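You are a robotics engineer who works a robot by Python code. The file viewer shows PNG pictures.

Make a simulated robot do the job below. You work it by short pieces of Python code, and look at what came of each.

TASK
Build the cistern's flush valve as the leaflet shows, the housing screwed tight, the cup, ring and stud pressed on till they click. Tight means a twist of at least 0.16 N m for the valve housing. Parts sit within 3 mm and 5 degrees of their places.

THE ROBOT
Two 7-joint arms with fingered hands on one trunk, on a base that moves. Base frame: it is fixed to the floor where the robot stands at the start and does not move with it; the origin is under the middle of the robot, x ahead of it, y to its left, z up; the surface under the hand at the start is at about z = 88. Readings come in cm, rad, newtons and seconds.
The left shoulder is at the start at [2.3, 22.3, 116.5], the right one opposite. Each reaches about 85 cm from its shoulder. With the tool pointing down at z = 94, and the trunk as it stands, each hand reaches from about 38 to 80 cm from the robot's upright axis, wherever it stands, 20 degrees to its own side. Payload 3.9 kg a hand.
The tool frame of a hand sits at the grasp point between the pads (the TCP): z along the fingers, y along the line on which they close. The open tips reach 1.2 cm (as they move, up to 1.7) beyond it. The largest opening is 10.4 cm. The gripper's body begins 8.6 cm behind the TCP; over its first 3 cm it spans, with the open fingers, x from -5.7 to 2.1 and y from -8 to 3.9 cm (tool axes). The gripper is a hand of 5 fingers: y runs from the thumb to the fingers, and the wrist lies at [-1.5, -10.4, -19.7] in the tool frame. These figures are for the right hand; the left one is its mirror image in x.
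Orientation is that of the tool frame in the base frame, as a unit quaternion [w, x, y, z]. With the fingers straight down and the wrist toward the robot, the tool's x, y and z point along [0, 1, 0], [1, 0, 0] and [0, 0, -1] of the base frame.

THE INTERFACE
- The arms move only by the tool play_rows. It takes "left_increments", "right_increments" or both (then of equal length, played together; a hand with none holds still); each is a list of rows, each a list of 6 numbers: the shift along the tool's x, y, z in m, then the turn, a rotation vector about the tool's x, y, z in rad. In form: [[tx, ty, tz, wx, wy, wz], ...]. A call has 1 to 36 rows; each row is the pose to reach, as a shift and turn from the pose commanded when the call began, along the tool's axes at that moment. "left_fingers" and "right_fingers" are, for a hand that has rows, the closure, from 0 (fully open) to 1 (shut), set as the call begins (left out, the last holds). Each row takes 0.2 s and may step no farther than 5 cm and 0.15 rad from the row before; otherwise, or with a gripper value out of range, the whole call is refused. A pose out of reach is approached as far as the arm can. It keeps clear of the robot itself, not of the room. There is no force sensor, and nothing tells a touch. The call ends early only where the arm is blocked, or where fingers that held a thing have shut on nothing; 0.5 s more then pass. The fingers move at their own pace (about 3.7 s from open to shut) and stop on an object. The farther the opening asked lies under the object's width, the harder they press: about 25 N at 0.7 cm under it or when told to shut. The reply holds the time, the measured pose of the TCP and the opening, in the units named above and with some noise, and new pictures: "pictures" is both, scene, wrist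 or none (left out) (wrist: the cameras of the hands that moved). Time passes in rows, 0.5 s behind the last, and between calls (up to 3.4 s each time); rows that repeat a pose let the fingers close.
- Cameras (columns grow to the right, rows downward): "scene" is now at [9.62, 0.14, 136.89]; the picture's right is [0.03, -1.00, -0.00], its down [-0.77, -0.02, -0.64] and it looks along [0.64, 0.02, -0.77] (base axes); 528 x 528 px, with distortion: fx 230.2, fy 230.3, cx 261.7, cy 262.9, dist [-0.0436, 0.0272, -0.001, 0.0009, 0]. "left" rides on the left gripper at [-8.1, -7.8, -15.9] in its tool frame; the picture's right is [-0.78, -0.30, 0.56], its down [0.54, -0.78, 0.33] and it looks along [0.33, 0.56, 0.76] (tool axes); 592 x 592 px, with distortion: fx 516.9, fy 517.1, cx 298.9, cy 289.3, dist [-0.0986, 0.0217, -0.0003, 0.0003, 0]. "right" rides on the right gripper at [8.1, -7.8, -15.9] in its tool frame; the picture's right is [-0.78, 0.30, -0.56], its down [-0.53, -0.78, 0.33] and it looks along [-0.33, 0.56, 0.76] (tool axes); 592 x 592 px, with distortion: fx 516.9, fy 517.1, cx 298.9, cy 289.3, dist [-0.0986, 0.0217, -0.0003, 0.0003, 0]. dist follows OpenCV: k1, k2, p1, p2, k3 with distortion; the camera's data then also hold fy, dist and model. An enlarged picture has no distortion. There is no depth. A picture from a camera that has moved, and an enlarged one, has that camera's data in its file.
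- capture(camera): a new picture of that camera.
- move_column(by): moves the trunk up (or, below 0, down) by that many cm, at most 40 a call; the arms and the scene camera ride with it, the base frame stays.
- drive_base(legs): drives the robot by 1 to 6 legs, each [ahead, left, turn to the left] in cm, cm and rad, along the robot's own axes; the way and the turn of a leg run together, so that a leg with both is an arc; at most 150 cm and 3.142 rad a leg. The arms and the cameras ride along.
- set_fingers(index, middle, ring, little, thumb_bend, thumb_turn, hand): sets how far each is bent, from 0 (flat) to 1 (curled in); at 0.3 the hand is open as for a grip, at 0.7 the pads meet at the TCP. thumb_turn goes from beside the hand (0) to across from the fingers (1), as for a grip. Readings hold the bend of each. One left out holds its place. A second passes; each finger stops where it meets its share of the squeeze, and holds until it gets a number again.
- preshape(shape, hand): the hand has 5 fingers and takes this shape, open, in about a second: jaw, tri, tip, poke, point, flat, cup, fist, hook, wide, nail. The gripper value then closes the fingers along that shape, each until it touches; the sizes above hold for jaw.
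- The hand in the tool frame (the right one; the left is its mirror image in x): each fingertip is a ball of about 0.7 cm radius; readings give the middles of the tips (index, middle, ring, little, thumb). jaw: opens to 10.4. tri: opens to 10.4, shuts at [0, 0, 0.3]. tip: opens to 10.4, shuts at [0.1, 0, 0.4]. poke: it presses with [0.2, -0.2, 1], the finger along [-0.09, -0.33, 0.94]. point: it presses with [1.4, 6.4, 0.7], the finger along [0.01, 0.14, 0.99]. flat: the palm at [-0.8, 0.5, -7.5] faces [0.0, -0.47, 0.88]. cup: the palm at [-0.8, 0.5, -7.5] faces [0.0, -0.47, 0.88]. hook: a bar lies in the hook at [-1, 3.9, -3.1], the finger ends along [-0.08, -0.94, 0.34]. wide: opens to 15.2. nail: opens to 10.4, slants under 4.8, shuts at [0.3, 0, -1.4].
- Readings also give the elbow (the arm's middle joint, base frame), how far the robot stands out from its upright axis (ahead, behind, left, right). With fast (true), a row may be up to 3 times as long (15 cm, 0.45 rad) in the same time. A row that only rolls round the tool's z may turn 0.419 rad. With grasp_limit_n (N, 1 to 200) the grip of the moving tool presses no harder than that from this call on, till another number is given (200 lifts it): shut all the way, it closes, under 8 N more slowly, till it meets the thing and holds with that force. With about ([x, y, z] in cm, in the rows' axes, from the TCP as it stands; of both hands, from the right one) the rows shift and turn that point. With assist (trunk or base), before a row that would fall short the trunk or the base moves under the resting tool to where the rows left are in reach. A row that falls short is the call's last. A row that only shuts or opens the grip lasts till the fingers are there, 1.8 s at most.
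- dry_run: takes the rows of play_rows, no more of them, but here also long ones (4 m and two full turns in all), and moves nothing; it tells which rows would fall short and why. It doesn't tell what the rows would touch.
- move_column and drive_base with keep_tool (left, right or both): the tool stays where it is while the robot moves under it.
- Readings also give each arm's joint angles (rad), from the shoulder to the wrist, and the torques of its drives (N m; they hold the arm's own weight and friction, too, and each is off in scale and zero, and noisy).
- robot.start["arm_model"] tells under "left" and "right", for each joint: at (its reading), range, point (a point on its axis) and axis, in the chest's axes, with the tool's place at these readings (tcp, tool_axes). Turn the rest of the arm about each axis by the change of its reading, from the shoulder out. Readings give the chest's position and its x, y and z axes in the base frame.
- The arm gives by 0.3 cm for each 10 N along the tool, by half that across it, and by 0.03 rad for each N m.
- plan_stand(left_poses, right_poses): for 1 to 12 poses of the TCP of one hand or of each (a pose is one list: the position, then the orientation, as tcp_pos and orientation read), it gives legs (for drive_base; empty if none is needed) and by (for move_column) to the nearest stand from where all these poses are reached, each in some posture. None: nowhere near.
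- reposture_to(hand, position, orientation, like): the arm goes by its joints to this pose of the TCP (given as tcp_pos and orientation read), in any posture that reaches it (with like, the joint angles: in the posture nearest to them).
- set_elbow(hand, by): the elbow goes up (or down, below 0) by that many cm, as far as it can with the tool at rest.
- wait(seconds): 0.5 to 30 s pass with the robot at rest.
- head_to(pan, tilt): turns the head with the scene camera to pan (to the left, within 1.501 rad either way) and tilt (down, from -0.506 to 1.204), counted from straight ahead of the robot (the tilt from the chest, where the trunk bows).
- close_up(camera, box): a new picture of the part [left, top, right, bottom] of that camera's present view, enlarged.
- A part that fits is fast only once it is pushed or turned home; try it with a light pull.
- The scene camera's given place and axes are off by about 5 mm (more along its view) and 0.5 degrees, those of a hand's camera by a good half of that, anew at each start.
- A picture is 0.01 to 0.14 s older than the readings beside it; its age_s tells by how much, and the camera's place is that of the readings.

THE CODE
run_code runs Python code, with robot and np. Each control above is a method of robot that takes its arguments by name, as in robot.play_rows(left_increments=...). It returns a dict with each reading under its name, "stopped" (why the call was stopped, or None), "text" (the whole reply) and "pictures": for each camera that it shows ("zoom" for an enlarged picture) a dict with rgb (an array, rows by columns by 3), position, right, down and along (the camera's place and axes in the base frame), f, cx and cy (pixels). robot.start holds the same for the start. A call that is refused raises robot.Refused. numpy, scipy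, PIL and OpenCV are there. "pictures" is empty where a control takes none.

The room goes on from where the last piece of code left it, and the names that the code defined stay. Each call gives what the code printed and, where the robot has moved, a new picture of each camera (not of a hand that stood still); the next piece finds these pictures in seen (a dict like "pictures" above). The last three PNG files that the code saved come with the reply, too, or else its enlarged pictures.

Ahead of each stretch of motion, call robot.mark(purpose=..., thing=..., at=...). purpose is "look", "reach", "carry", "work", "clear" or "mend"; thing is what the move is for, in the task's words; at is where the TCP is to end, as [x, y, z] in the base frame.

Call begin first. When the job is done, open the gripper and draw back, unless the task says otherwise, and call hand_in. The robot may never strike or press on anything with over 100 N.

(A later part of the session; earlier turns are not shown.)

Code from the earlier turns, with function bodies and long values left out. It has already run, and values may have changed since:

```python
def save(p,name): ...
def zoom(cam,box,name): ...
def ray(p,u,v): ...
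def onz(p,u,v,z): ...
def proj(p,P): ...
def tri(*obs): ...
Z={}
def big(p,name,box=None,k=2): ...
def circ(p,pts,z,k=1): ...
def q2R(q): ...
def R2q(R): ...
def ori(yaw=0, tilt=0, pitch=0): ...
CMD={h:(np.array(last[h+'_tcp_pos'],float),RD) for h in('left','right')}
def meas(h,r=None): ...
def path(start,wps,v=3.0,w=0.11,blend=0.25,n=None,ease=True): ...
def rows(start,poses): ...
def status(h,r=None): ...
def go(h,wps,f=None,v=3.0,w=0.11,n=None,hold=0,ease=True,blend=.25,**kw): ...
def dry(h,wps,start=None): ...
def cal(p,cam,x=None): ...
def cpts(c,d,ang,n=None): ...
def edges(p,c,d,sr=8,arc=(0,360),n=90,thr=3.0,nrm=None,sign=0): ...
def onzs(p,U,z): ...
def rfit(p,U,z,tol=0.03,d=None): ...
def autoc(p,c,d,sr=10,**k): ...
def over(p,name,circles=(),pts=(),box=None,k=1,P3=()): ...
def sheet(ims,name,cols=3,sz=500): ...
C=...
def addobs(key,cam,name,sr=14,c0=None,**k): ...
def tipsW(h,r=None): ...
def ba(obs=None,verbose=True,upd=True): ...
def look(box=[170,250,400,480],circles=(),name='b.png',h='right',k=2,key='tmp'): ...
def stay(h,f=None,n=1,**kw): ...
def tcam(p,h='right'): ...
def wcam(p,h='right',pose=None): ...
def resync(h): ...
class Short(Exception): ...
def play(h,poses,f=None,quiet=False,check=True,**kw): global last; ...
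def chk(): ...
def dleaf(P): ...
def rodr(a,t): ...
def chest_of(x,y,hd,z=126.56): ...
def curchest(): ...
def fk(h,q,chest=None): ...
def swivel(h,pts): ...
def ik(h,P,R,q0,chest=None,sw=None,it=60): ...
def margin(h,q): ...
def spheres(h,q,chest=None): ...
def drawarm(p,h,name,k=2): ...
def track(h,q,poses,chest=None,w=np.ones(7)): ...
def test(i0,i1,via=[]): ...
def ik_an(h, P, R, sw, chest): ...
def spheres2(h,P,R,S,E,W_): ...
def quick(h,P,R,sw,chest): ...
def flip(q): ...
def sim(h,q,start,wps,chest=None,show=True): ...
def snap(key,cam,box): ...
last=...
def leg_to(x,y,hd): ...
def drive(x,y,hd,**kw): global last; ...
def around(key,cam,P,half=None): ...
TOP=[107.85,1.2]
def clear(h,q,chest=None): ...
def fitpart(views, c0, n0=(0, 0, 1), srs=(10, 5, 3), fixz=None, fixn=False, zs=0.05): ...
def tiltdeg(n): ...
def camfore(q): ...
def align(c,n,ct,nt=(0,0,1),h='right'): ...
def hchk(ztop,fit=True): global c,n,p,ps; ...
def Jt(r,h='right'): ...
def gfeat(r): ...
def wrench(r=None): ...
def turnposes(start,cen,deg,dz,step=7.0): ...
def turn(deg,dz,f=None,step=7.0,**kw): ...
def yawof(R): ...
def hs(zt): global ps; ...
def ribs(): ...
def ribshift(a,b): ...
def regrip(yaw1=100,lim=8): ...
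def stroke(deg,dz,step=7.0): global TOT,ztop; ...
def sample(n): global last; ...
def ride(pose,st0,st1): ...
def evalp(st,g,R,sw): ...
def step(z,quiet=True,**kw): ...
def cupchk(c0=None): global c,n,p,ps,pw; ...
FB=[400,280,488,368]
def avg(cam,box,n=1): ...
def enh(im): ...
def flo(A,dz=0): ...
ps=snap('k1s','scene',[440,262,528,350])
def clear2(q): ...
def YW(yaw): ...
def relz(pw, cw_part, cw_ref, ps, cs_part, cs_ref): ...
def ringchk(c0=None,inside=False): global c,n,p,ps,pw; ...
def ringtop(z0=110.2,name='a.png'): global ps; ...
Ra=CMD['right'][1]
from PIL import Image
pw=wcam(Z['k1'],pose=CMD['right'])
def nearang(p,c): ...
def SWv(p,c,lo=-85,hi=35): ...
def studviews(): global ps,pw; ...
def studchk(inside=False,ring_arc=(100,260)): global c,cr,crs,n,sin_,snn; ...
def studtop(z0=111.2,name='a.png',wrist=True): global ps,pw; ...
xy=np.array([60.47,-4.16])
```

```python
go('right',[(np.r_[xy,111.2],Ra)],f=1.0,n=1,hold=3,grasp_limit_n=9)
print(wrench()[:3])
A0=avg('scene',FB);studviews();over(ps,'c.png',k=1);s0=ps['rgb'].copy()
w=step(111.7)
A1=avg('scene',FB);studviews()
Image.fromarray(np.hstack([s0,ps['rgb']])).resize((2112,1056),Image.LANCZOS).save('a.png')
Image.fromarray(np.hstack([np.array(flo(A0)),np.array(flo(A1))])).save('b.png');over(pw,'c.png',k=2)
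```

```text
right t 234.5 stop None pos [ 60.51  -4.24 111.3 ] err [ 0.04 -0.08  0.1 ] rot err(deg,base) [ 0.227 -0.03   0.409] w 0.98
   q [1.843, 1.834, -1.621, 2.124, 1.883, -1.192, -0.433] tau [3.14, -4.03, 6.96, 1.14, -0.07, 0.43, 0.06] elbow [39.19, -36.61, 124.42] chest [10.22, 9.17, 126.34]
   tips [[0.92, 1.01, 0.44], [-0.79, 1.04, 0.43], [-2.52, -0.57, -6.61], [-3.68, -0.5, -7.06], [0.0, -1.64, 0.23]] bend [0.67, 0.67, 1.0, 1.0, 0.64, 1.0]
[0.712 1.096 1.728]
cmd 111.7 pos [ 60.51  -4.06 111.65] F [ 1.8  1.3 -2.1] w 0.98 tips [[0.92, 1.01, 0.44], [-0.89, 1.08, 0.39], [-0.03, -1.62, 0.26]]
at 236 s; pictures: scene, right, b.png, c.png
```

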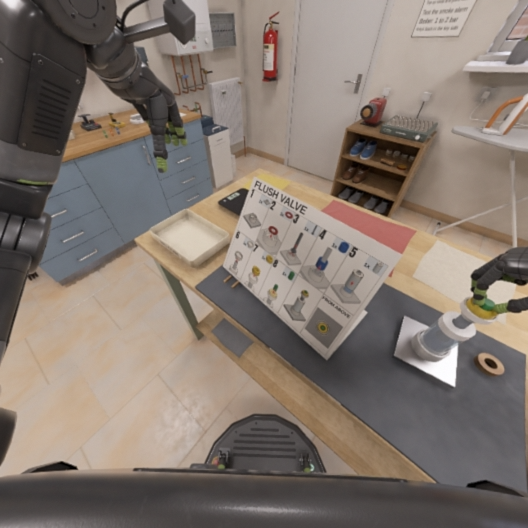

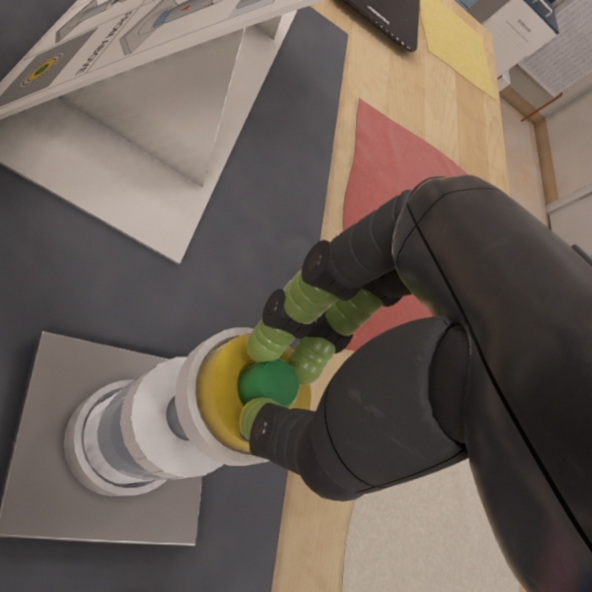

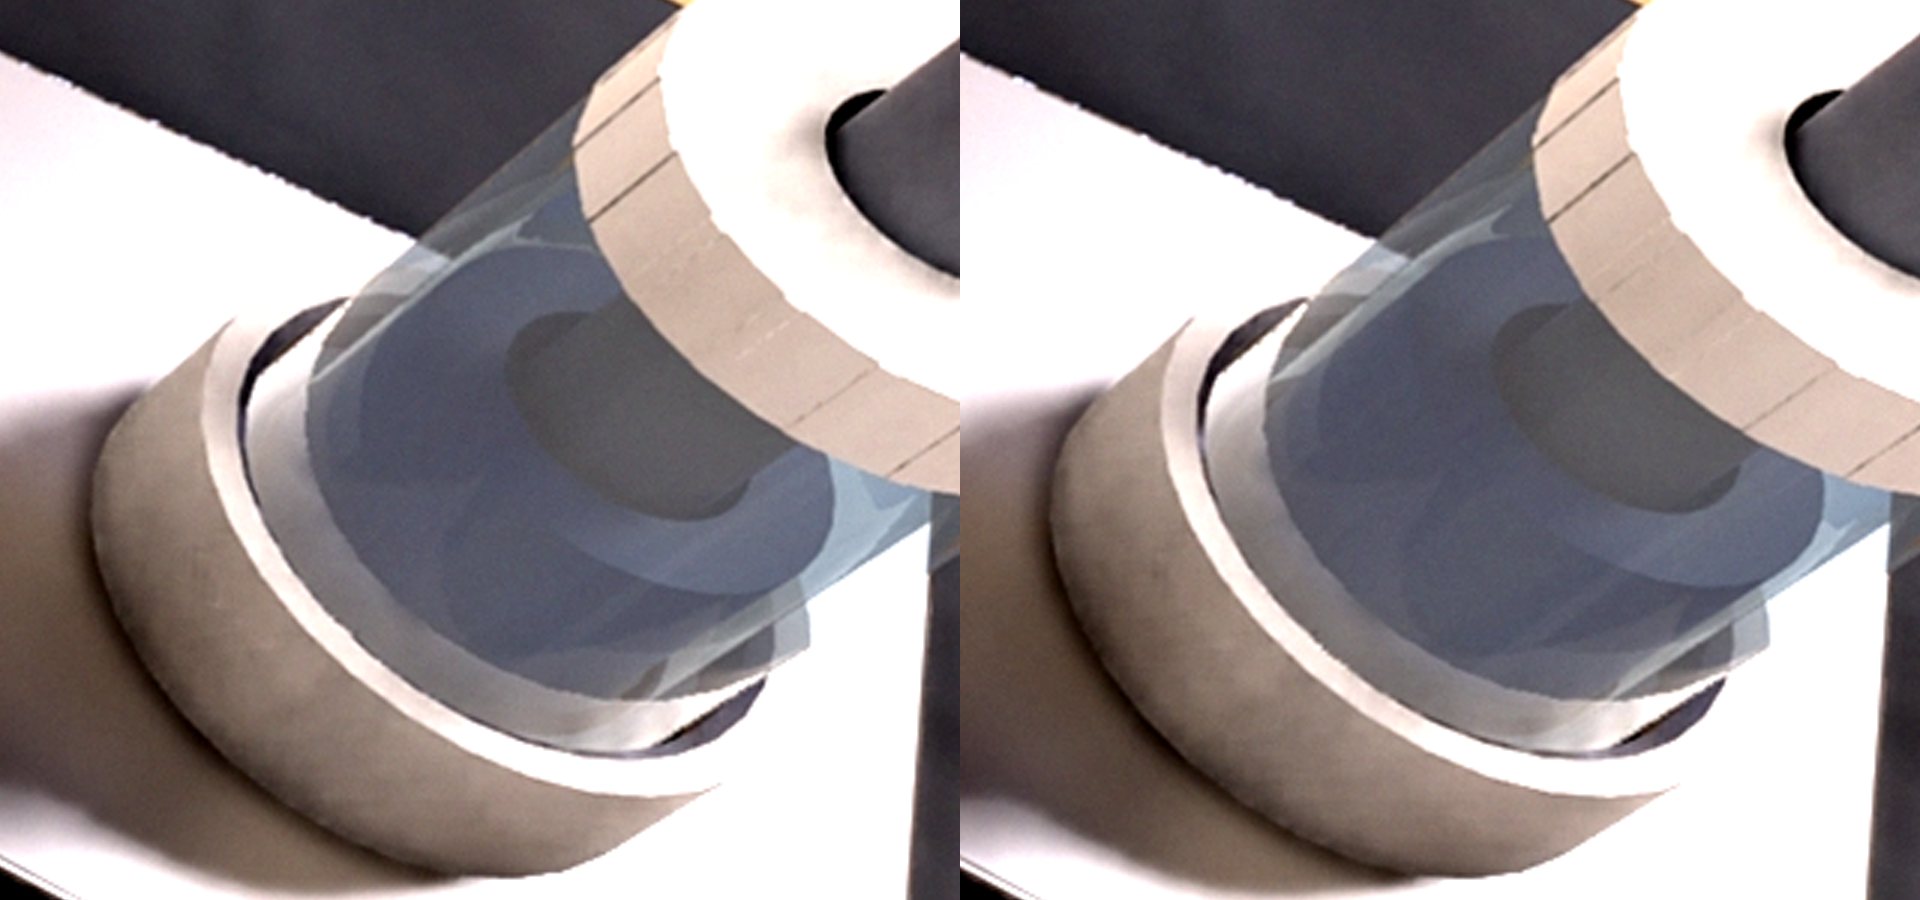

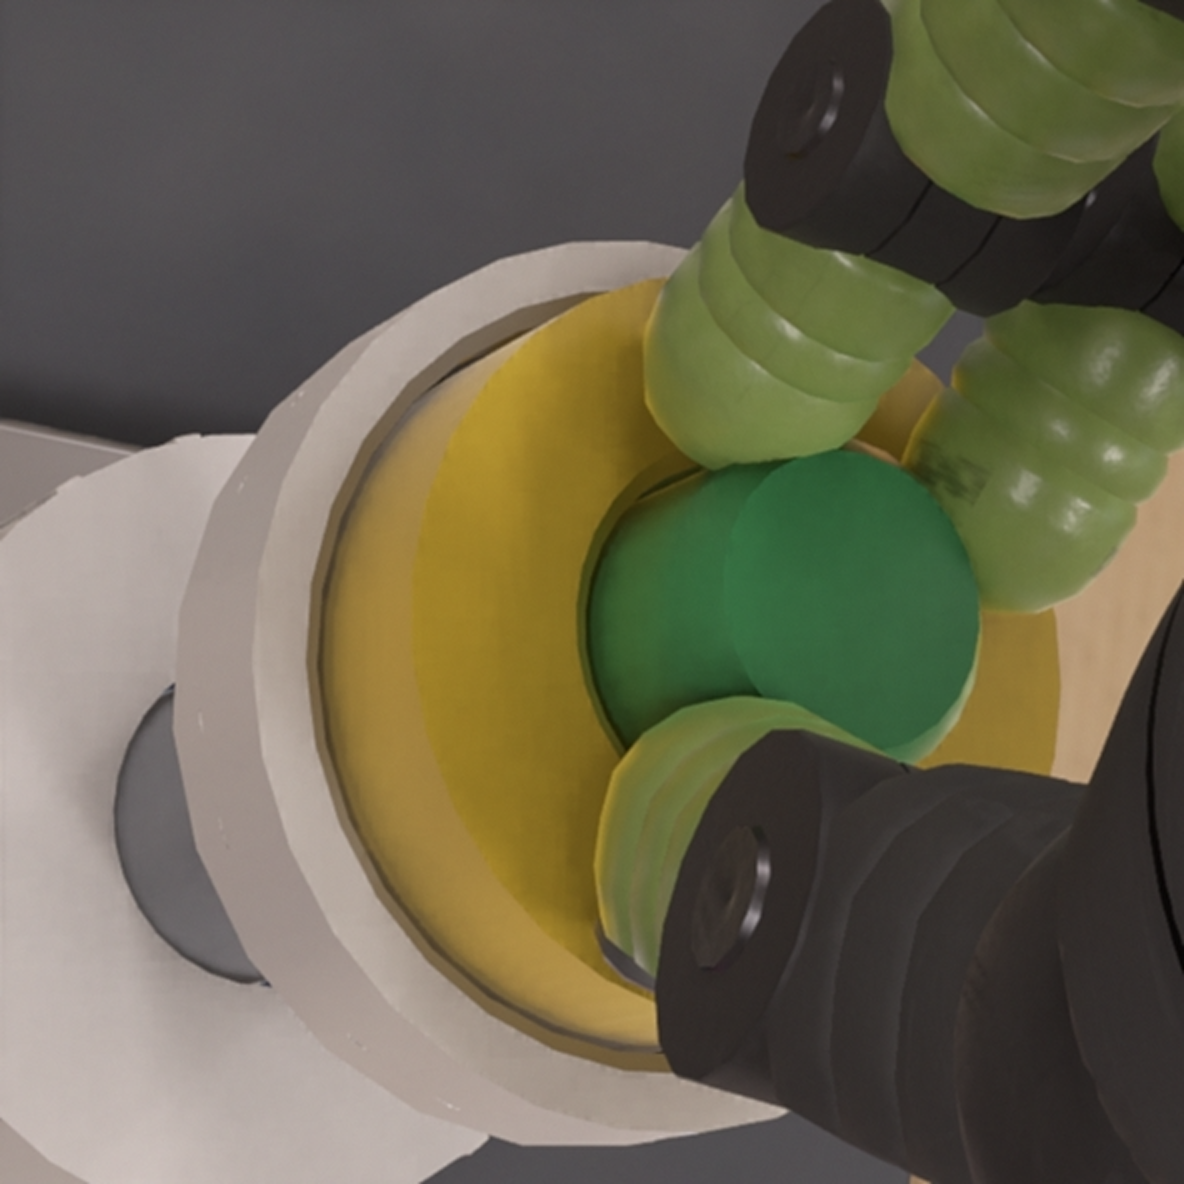

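```python
print(C['htop2'],C['boss'])
def axischk(dz=0,g=(0,0)):
    global pw,ps
    snap('k1','right',[100,300,320,520]);pw=wcam(Z['k1'],pose=CMD['right']);ps=snap('k1s','scene',[425,270,513,358])
    h0,hd=C['htop2'];h0=np.array(h0)
    hw,_=fitpart([(pw,[(0,hd,{'arc':(130,270)})])],[60.45,-4.15,h0[2]],fixn=True,fixz=h0[2],zs=.005,srs=(8,5,3))
    hs,_=fitpart([(ps,[(0,hd,{'arc':(60,290)})])],h0,fixn=True,fixz=h0[2],zs=.005,srs=(8,5,3))
    up=np.r_[g,110.02+dz-h0[2]]
    rw,_=fitpart([(pw,[(0,4.39,{'arc':(120,240)})])],hw+up,fixn=True,fixz=110.02+dz,zs=.005,srs=(10,6,3))
    rs,_=fitpart([(ps,[(0,4.39,{'arc':(110,240)})])],hs+up,fixn=True,fixz=110.02+dz,zs=.005,srs=(8,5,3))
    sw_,_=fitpart([(pw,[(0,1.71,{})])],rw+[0,0,1.1],fixn=True,fixz=111.12+dz,zs=.005,srs=(5,3,2))
    ss_,_=fitpart([(ps,[(0,1.71,{})])],rs+[0,0,1.1],fixn=True,fixz=111.12+dz,zs=.005,srs=(5,3,2))
    print('housing',hw,hs,'\nring - housing',relz(pw,rw,hw,ps,rs,hs),'\nstud - ring',relz(pw,sw_,rw,ps,ss_,rs))
    over(pw,'b.png',circles=[(hw,hd),(rw,4.39),(sw_,1.71)],k=2);over(ps,'a.png',circles=[(hs,hd),(rs,4.39),(ss_,1.71)],k=2)
axischk(0.42,(0,-.1))
```

```text
(array([ 60.5 ,  -4.24, 103.26]), 5.825) (array([60.491, -4.229, 93.944]), np.float64(7.186300423078365))
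housing [ 60.471  -4.217 103.26 ] [ 60.487  -4.298 103.26 ] 
ring - housing (array([-0.037, -0.008,  7.244]), array([-0.062, -0.034,  7.244])) 
stud - ring (array([0.015, 0.006, 1.086]), array([0.016, 0.007, 1.086]))
at 236 s; pictures: b.png, a.png
```

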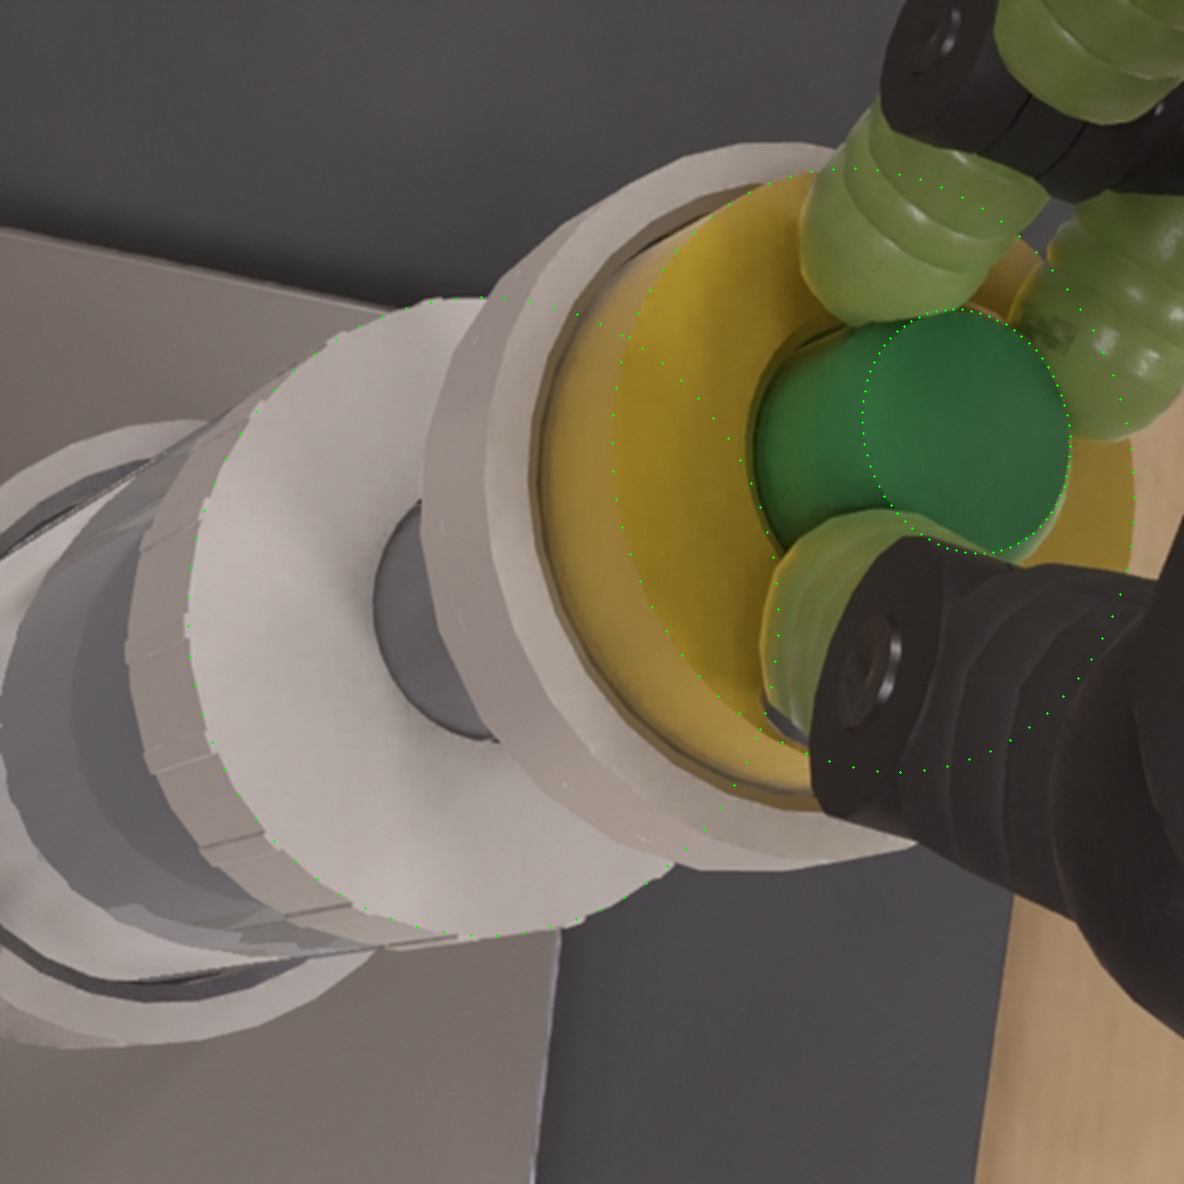

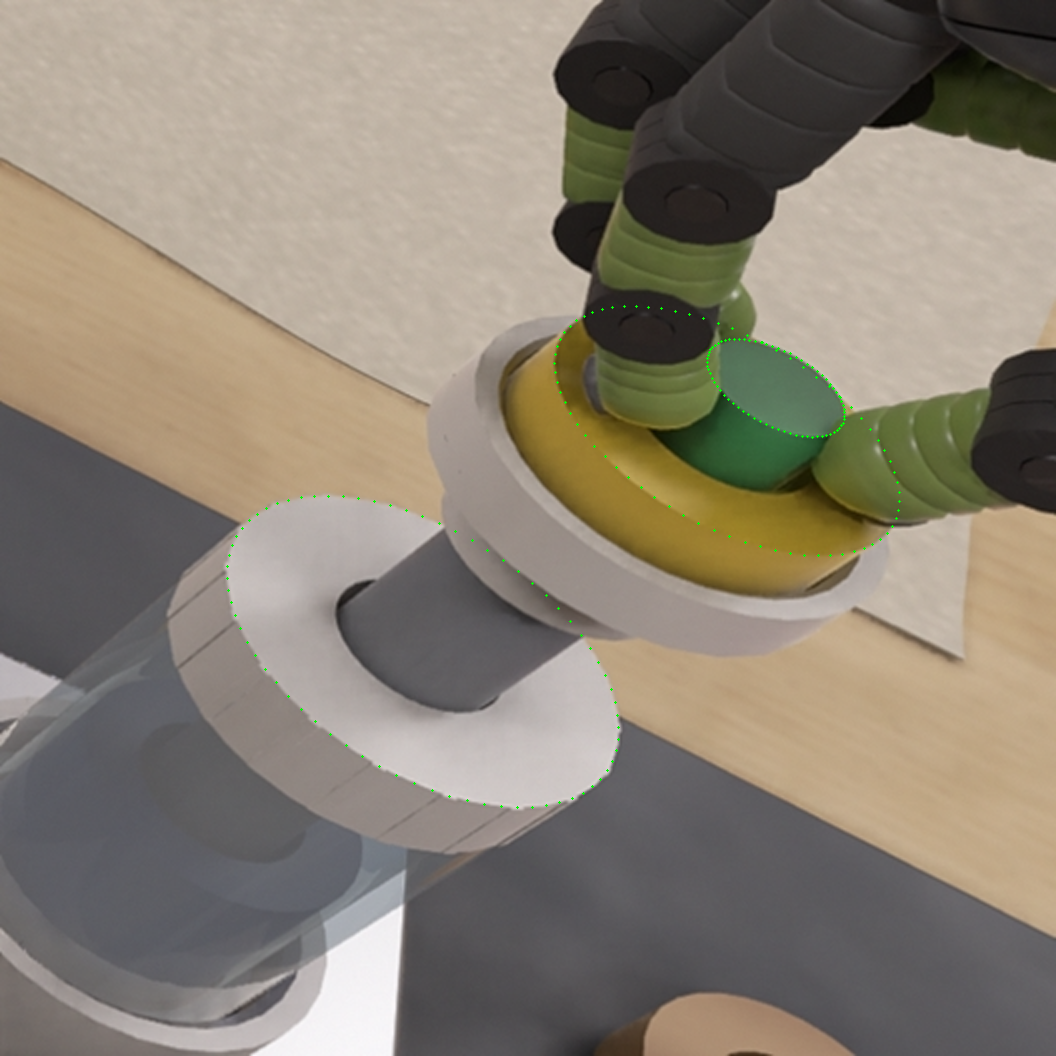

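```python
xy=xy+[0.03,0.03]
w=step(111.05)
robot.mark(purpose='clear',thing='flush valve',at=[60.5,-4.13,114.0])
pp=[(np.r_[xy,z],Ra) for z in (111.2,111.25,111.3,111.8,112.9,114.0)]
play('right',pp,f=0.6)
axischk(0,(0,0))
A2=avg('scene',FB);Image.fromarray(np.hstack([np.array(flo(A0)),np.array(flo(A2))])).save('c.png')
```

```text
cmd 111.05 pos [ 60.52  -4.04 111.29] F [-1.6 -0.1  6. ] w 0.98 tips [[0.92, 1.01, 0.44], [-0.89, 1.08, 0.39], [-0.03, -1.62, 0.26]]
right t 238.2 stop None pos [ 60.56  -4.16 113.97] err [ 0.06 -0.03 -0.03] rot err(deg,base) [ 0.099 -0.129  0.409] w 4.03
   q [1.859, 1.808, -1.543, 2.105, 1.916, -1.265, -0.396] tau [3.06, -4.46, 7.38, 0.68, 0.07, 0.78, 0.12] elbow [40.12, -36.23, 124.65] chest [10.35, 9.32, 126.24]
   tips [[0.96, 2.76, 0.37], [-0.87, 2.82, 0.4], [-2.54, -0.73, -5.57], [-3.72, -0.79, -6.26], [0.05, -2.85, 0.32]] bend [0.54, 0.54, 0.95, 0.97, 0.55, 1.0]
housing [ 60.398  -4.18  103.26 ] [ 60.497  -4.301 103.26 ] 
ring - housing (array([-0.034, -0.024,  6.832]), array([-0.06 , -0.052,  6.832])) 
stud - ring (array([ 0.017, -0.   ,  1.091]), array([ 0.016, -0.001,  1.091]))
at 238 s; pictures: scene, right, b.png, a.png, c.png
```

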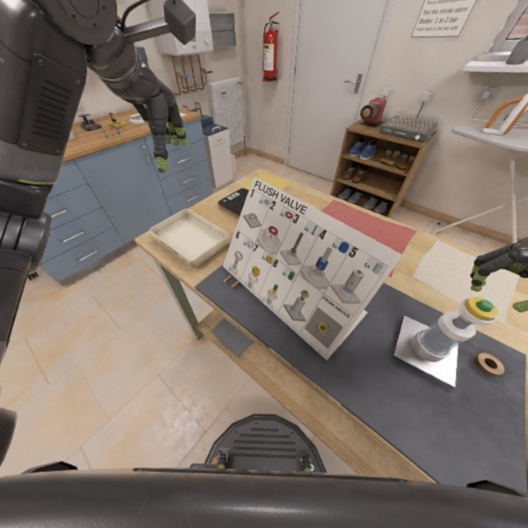

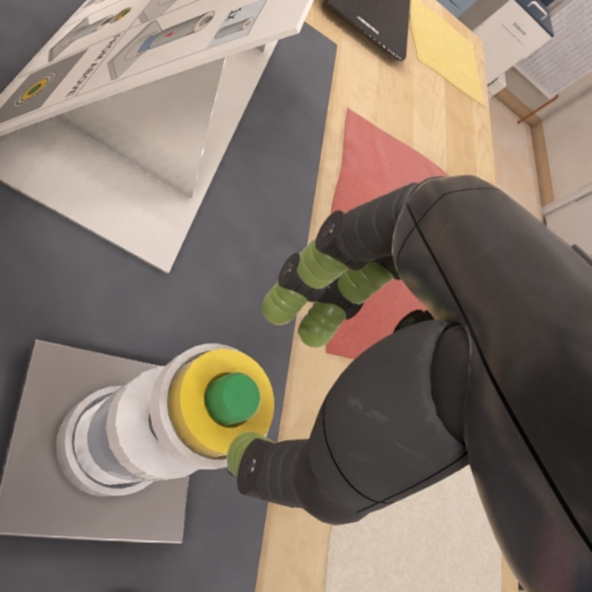

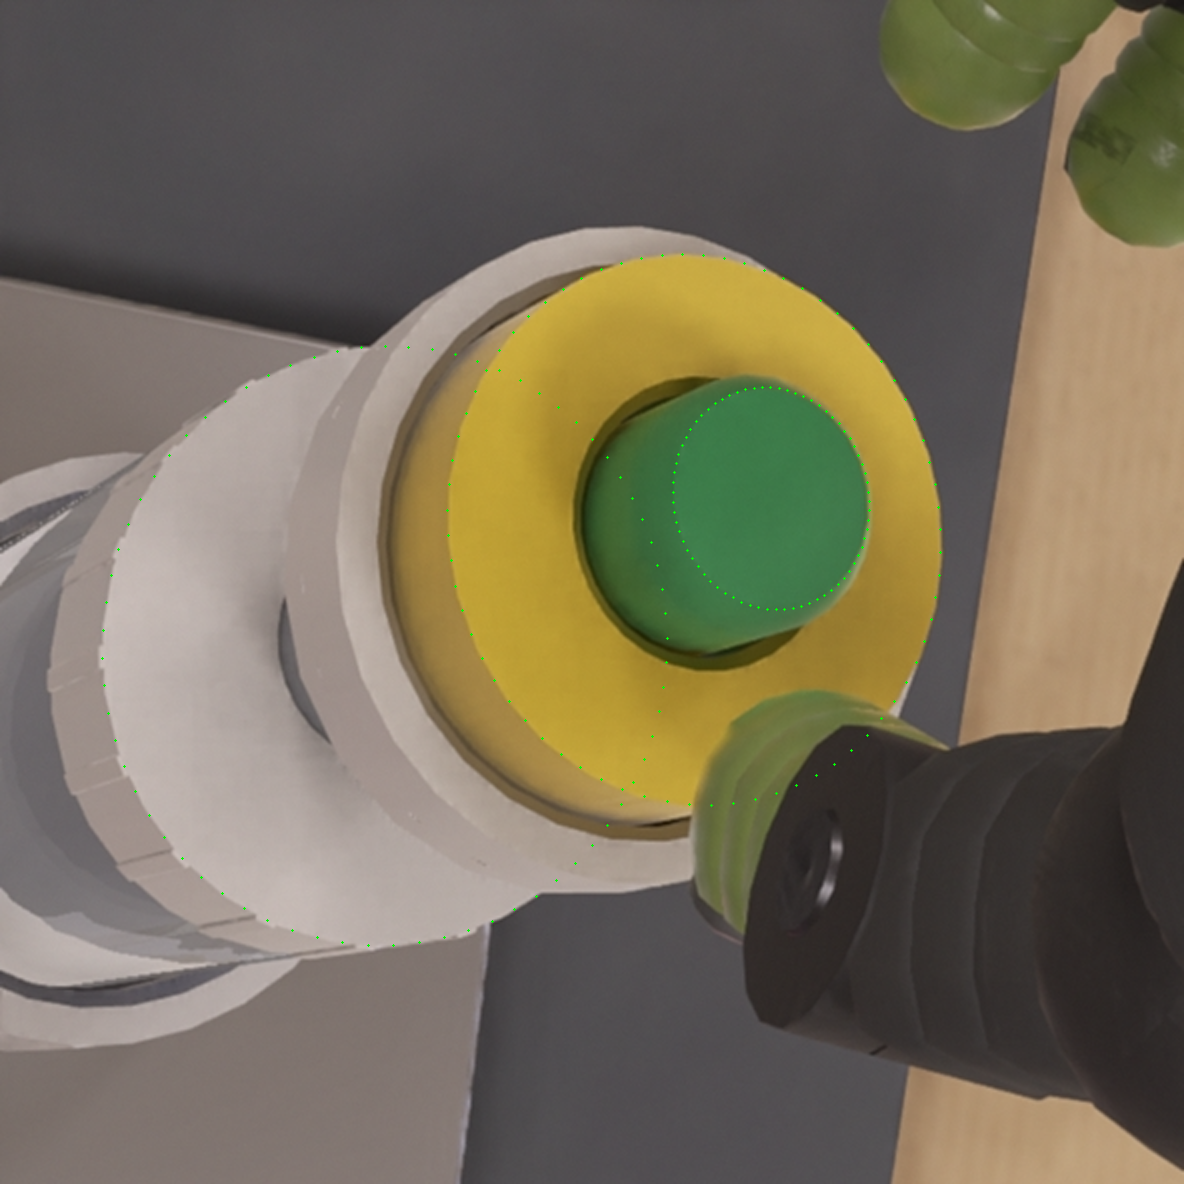

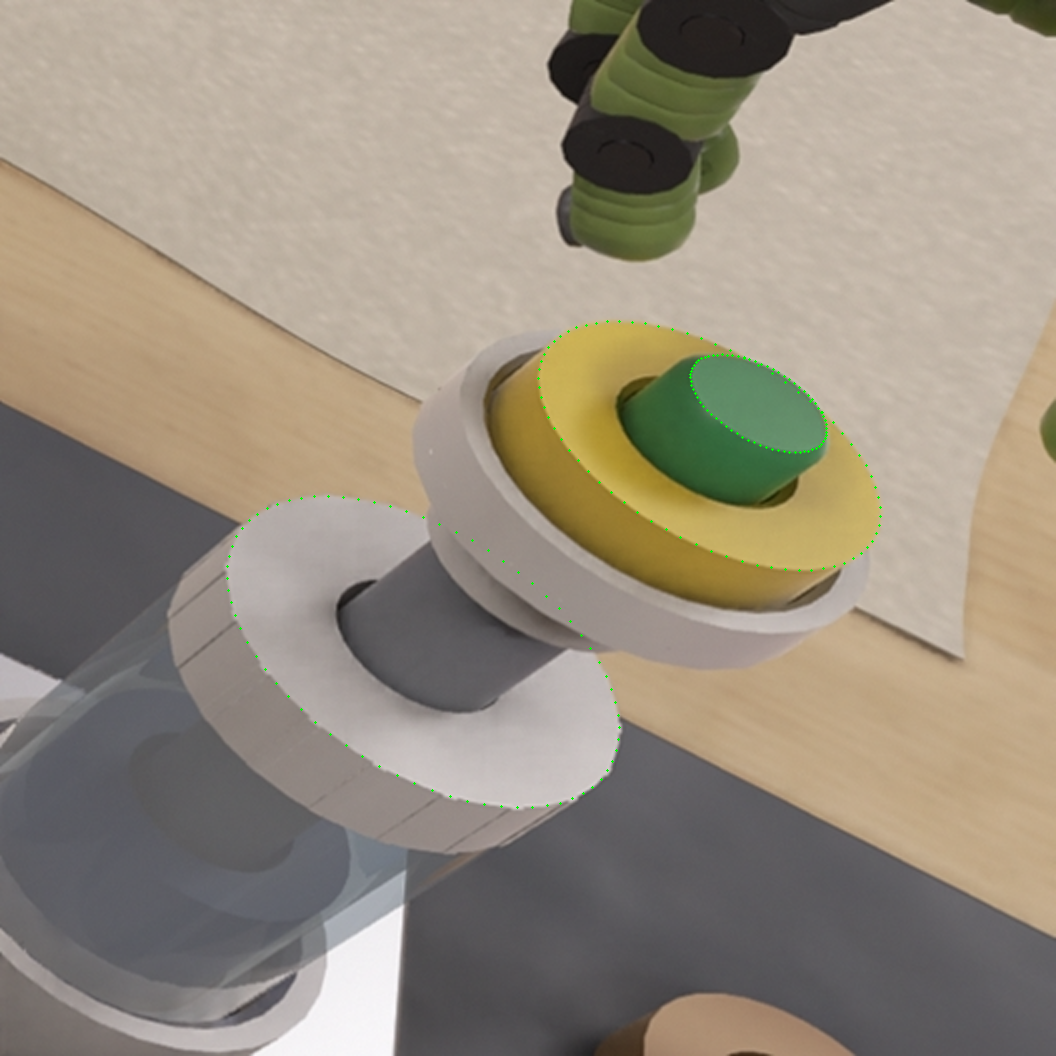

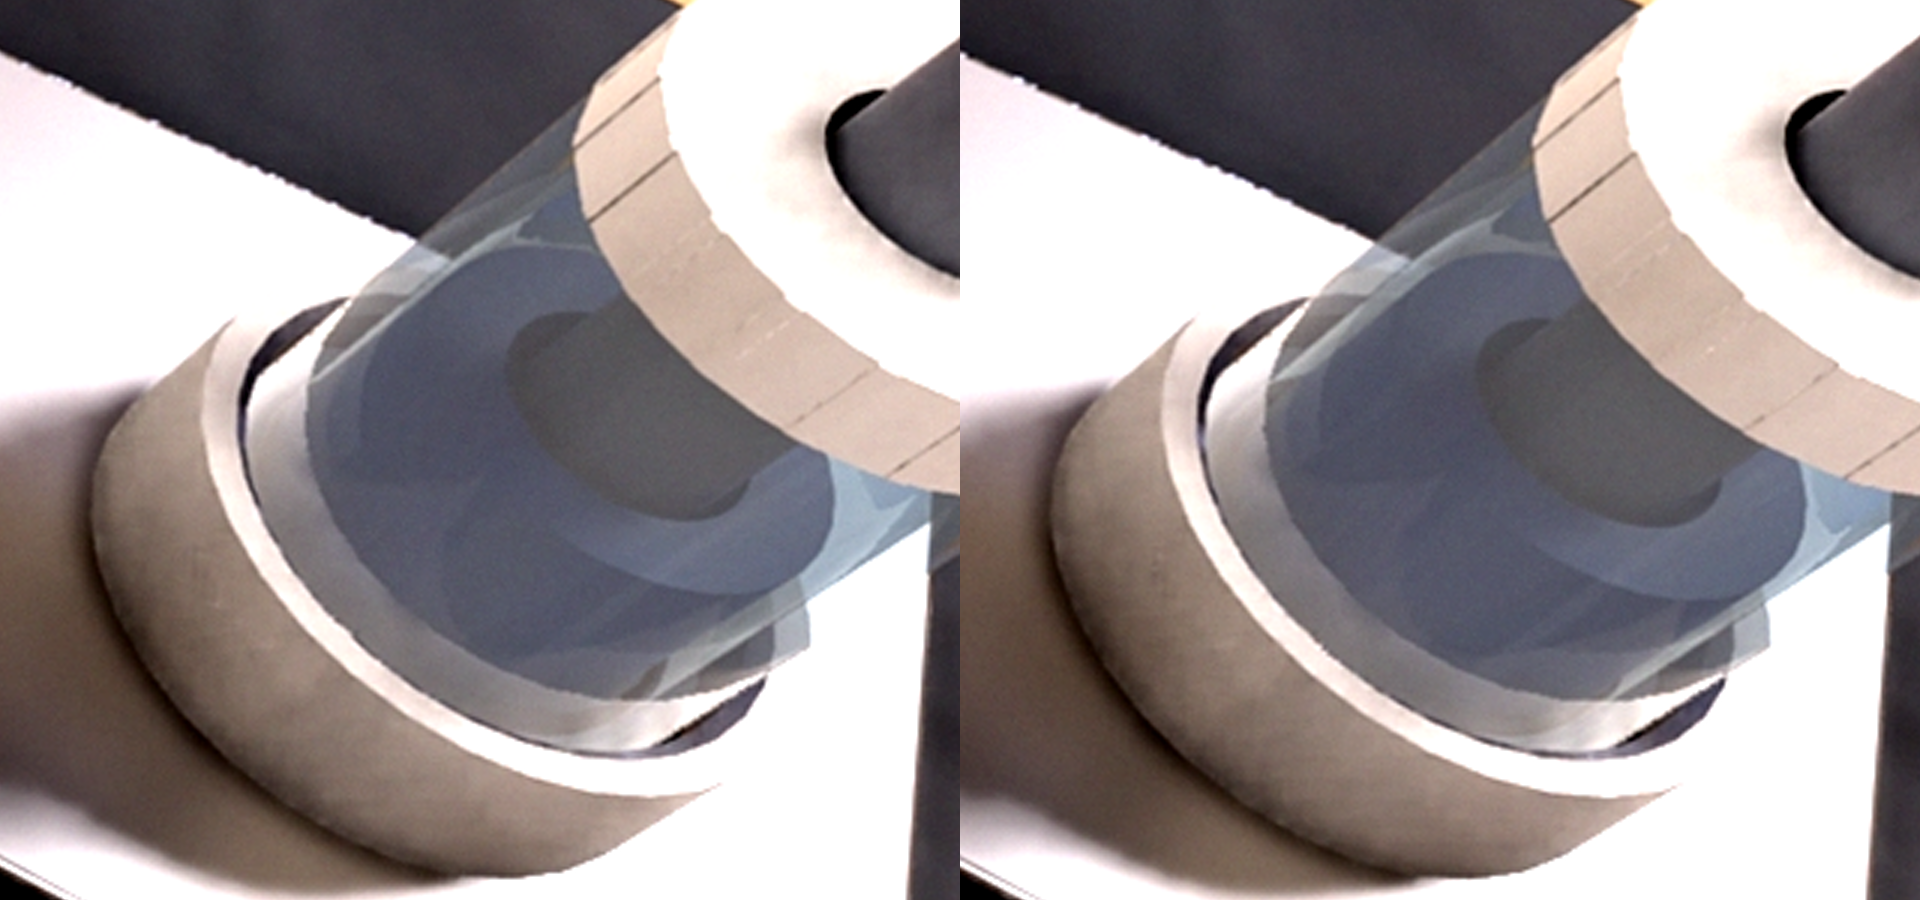

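```python
for k,v in C.items(): print(k,np.round(v[0],2),round(float(v[1]),2))
TOP[:]=[111.2,2.7]
Pb=np.array([61,-12,124.]);Rb=ori(60)
wps=[(np.r_[xy,118.],Ra),(Pb,Rb)]
q=sim('right',last['right_joint angles'],CMD['right'],wps)
print(robot.dry_run(right_increments=rows(CMD['right'],path(CMD['right'],wps,v=1.8)))['text'])
p=snap('leaf','scene',[215,165,415,365]);over(p,'a.png',k=2)
```

```text
wash [ 42.19 -18.35  89.59] 4.72
htop [ 46.18 -10.36  99.65] 5.87
hhole [ 46.18 -10.36  99.65] 2.49
boss [60.49 -4.23 93.94] 7.19
stop [ 65.16 -16.9  105.84] 1.59
yel [71.1   7.08 91.05] 4.4
flange [ 65.16 -16.89  91.23] 4.58
hbot [ 45.25 -10.19  91.2 ] 5.59
stop2 [ 60.47  -4.32 107.85] 1.59
blue [73.   20.39 93.03] 4.6
cup [74.09 37.8  91.97] 5.42
stud [72.72 29.73 92.09] 1.72
htop2 [ 60.5   -4.24 103.26] 5.83
cup2 [ 60.5   -4.3  109.02] 5.41
   [ 60.5   -4.13 118.  ] q [ 1.91  1.76 -1.45  2.06  1.95 -1.38 -0.34] sw -18 err 0.0 minclear (9.5, 'fing') margin (0.42, 4)
   [ 61. -12. 124.] q [ 1.99  1.83 -1.26  1.96  1.92 -1.63 -0.2 ] sw -32 err 0.0 minclear (11.2, 'fing') margin (0.37, 6)
every row is in reach
right fingertips at the last pose, as now bent (base frame): [[61.6, -9.1, 123.6], [63.2, -10.0, 123.6], [62.8, -13.9, 129.6], [63.8, -14.6, 130.2], [59.6, -14.5, 123.7]]
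at 238 s; pictures: scene, a.png
```

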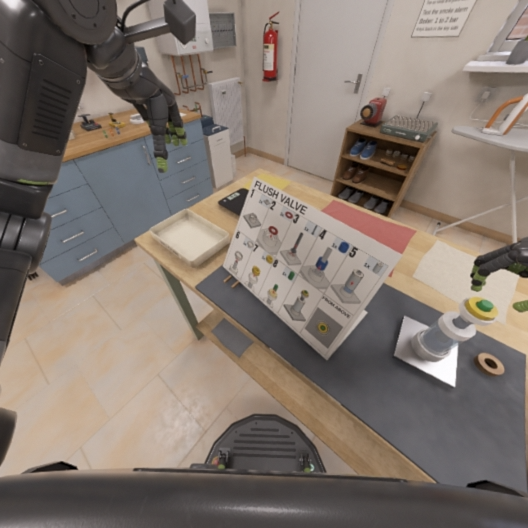

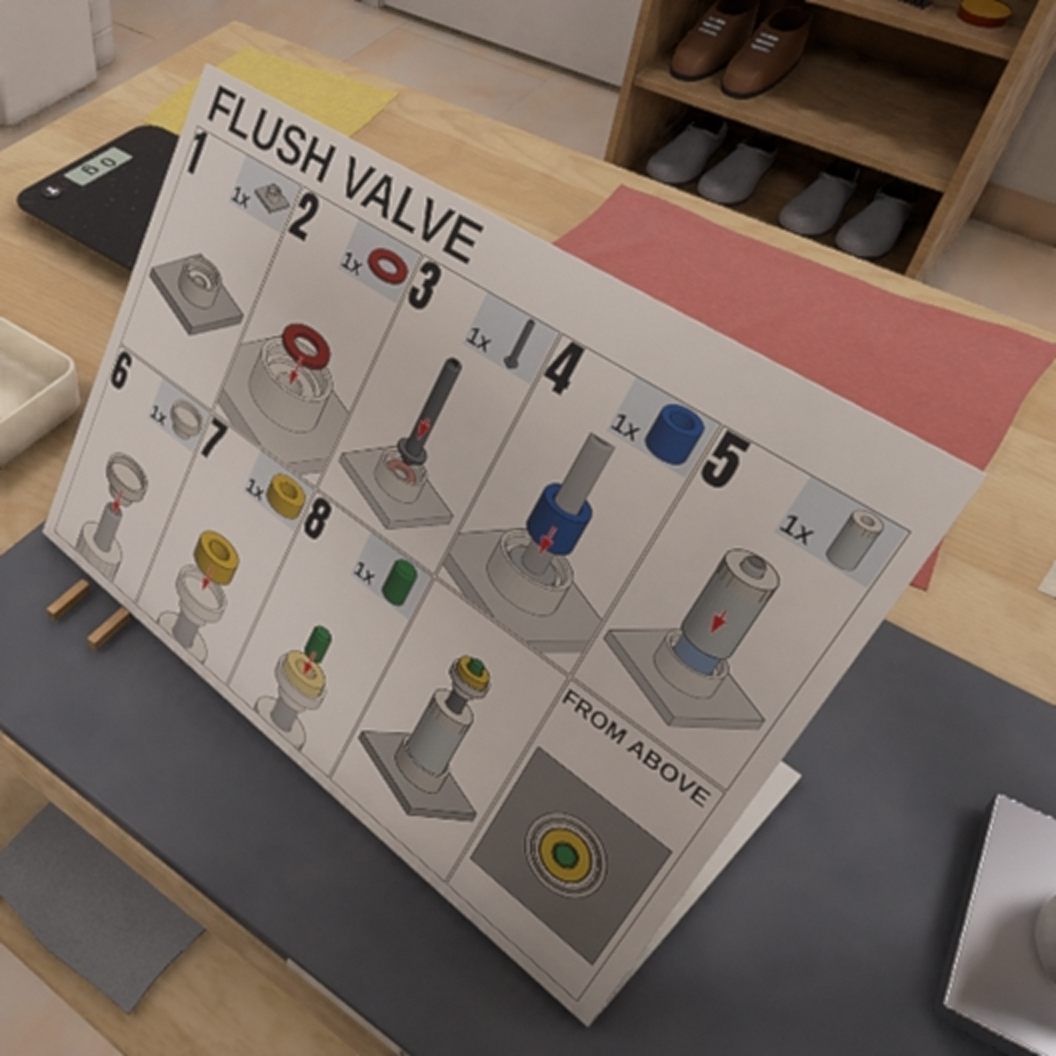

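```python
robot.mark(purpose='clear',thing='flush valve',at=Pb.tolist())
go('right',wps,f=0.0,v=1.6,blend=.4)
Image.fromarray(robot.start['pictures']['scene']['rgb']).resize((1056,1056),Image.LANCZOS).save('a.png')
A3=avg('scene',FB,n=4);q_=dict(A3);q_['rgb']=enh(A3['rgb'])
hs,_=fitpart([(A3,[(0,5.825,{'arc':(90,270)})])],C['htop2'][0],fixn=True,fixz=103.26,zs=.005,srs=(8,5,3));print('housing',hs)
for z in np.arange(96.6,97.8,.2):
    cf,_=fitpart([(q_,[(0,4.6,{'arc':(190,290)}),(0,4.6,{'arc':(50,110)})])],np.r_[hs[:2],z],fixn=True,fixz=z,zs=.005,srs=(6,4,2));print(round(z,1),np.round(cf-np.r_[hs[:2],0],2),len(edges(q_,cf,4.6,1.2,thr=1.5)))
cf,_=fitpart([(q_,[(0,4.6,{'arc':(190,290)}),(0,4.6,{'arc':(50,110)})])],np.r_[hs[:2],97.02],fixn=True,fixz=97.02,zs=.005,srs=(6,4,2))
over(q_,'b.png',circles=[(cf,4.6),(hs,5.825)],k=2)
p=snap('fin','scene',[385,270,520,405]);over(p,'c.png',k=2)
```

```text
right t 241.1 stop None pos [ 60.95 -12.   123.96] err [-0.05  0.   -0.04] rot err(deg,base) [ 0.    -0.    -0.128] w 10.41
   q [1.986, 1.833, -1.26, 1.962, 1.92, -1.634, -0.197] tau [1.76, -6.07, 6.73, 0.58, -0.16, 0.85, 0.1] elbow [39.13, -36.51, 124.13] chest [10.24, 9.16, 126.25]
   tips [[0.83, 5.9, 0.31], [-0.87, 5.89, 0.4], [-2.53, -0.67, -5.48], [-3.54, -0.87, -6.15], [0.03, -5.97, 0.11]] bend [0.3, 0.3, 0.95, 0.96, 0.33, 0.97]
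housing [ 60.506  -4.291 103.26 ]
96.6 [ 0.35 -0.2  96.6 ] 57
96.8 [ 0.18 -0.11 96.8 ] 58
97.0 [ 0.01 -0.03 97.  ] 58
97.2 [-0.16  0.05 97.2 ] 58
97.4 [-0.34  0.14 97.4 ] 58
97.6 [-0.47  0.23 97.6 ] 60
97.8 [-0.14  0.24 97.8 ] 37
at 241 s; pictures: scene, right, a.png, b.png, c.png
```

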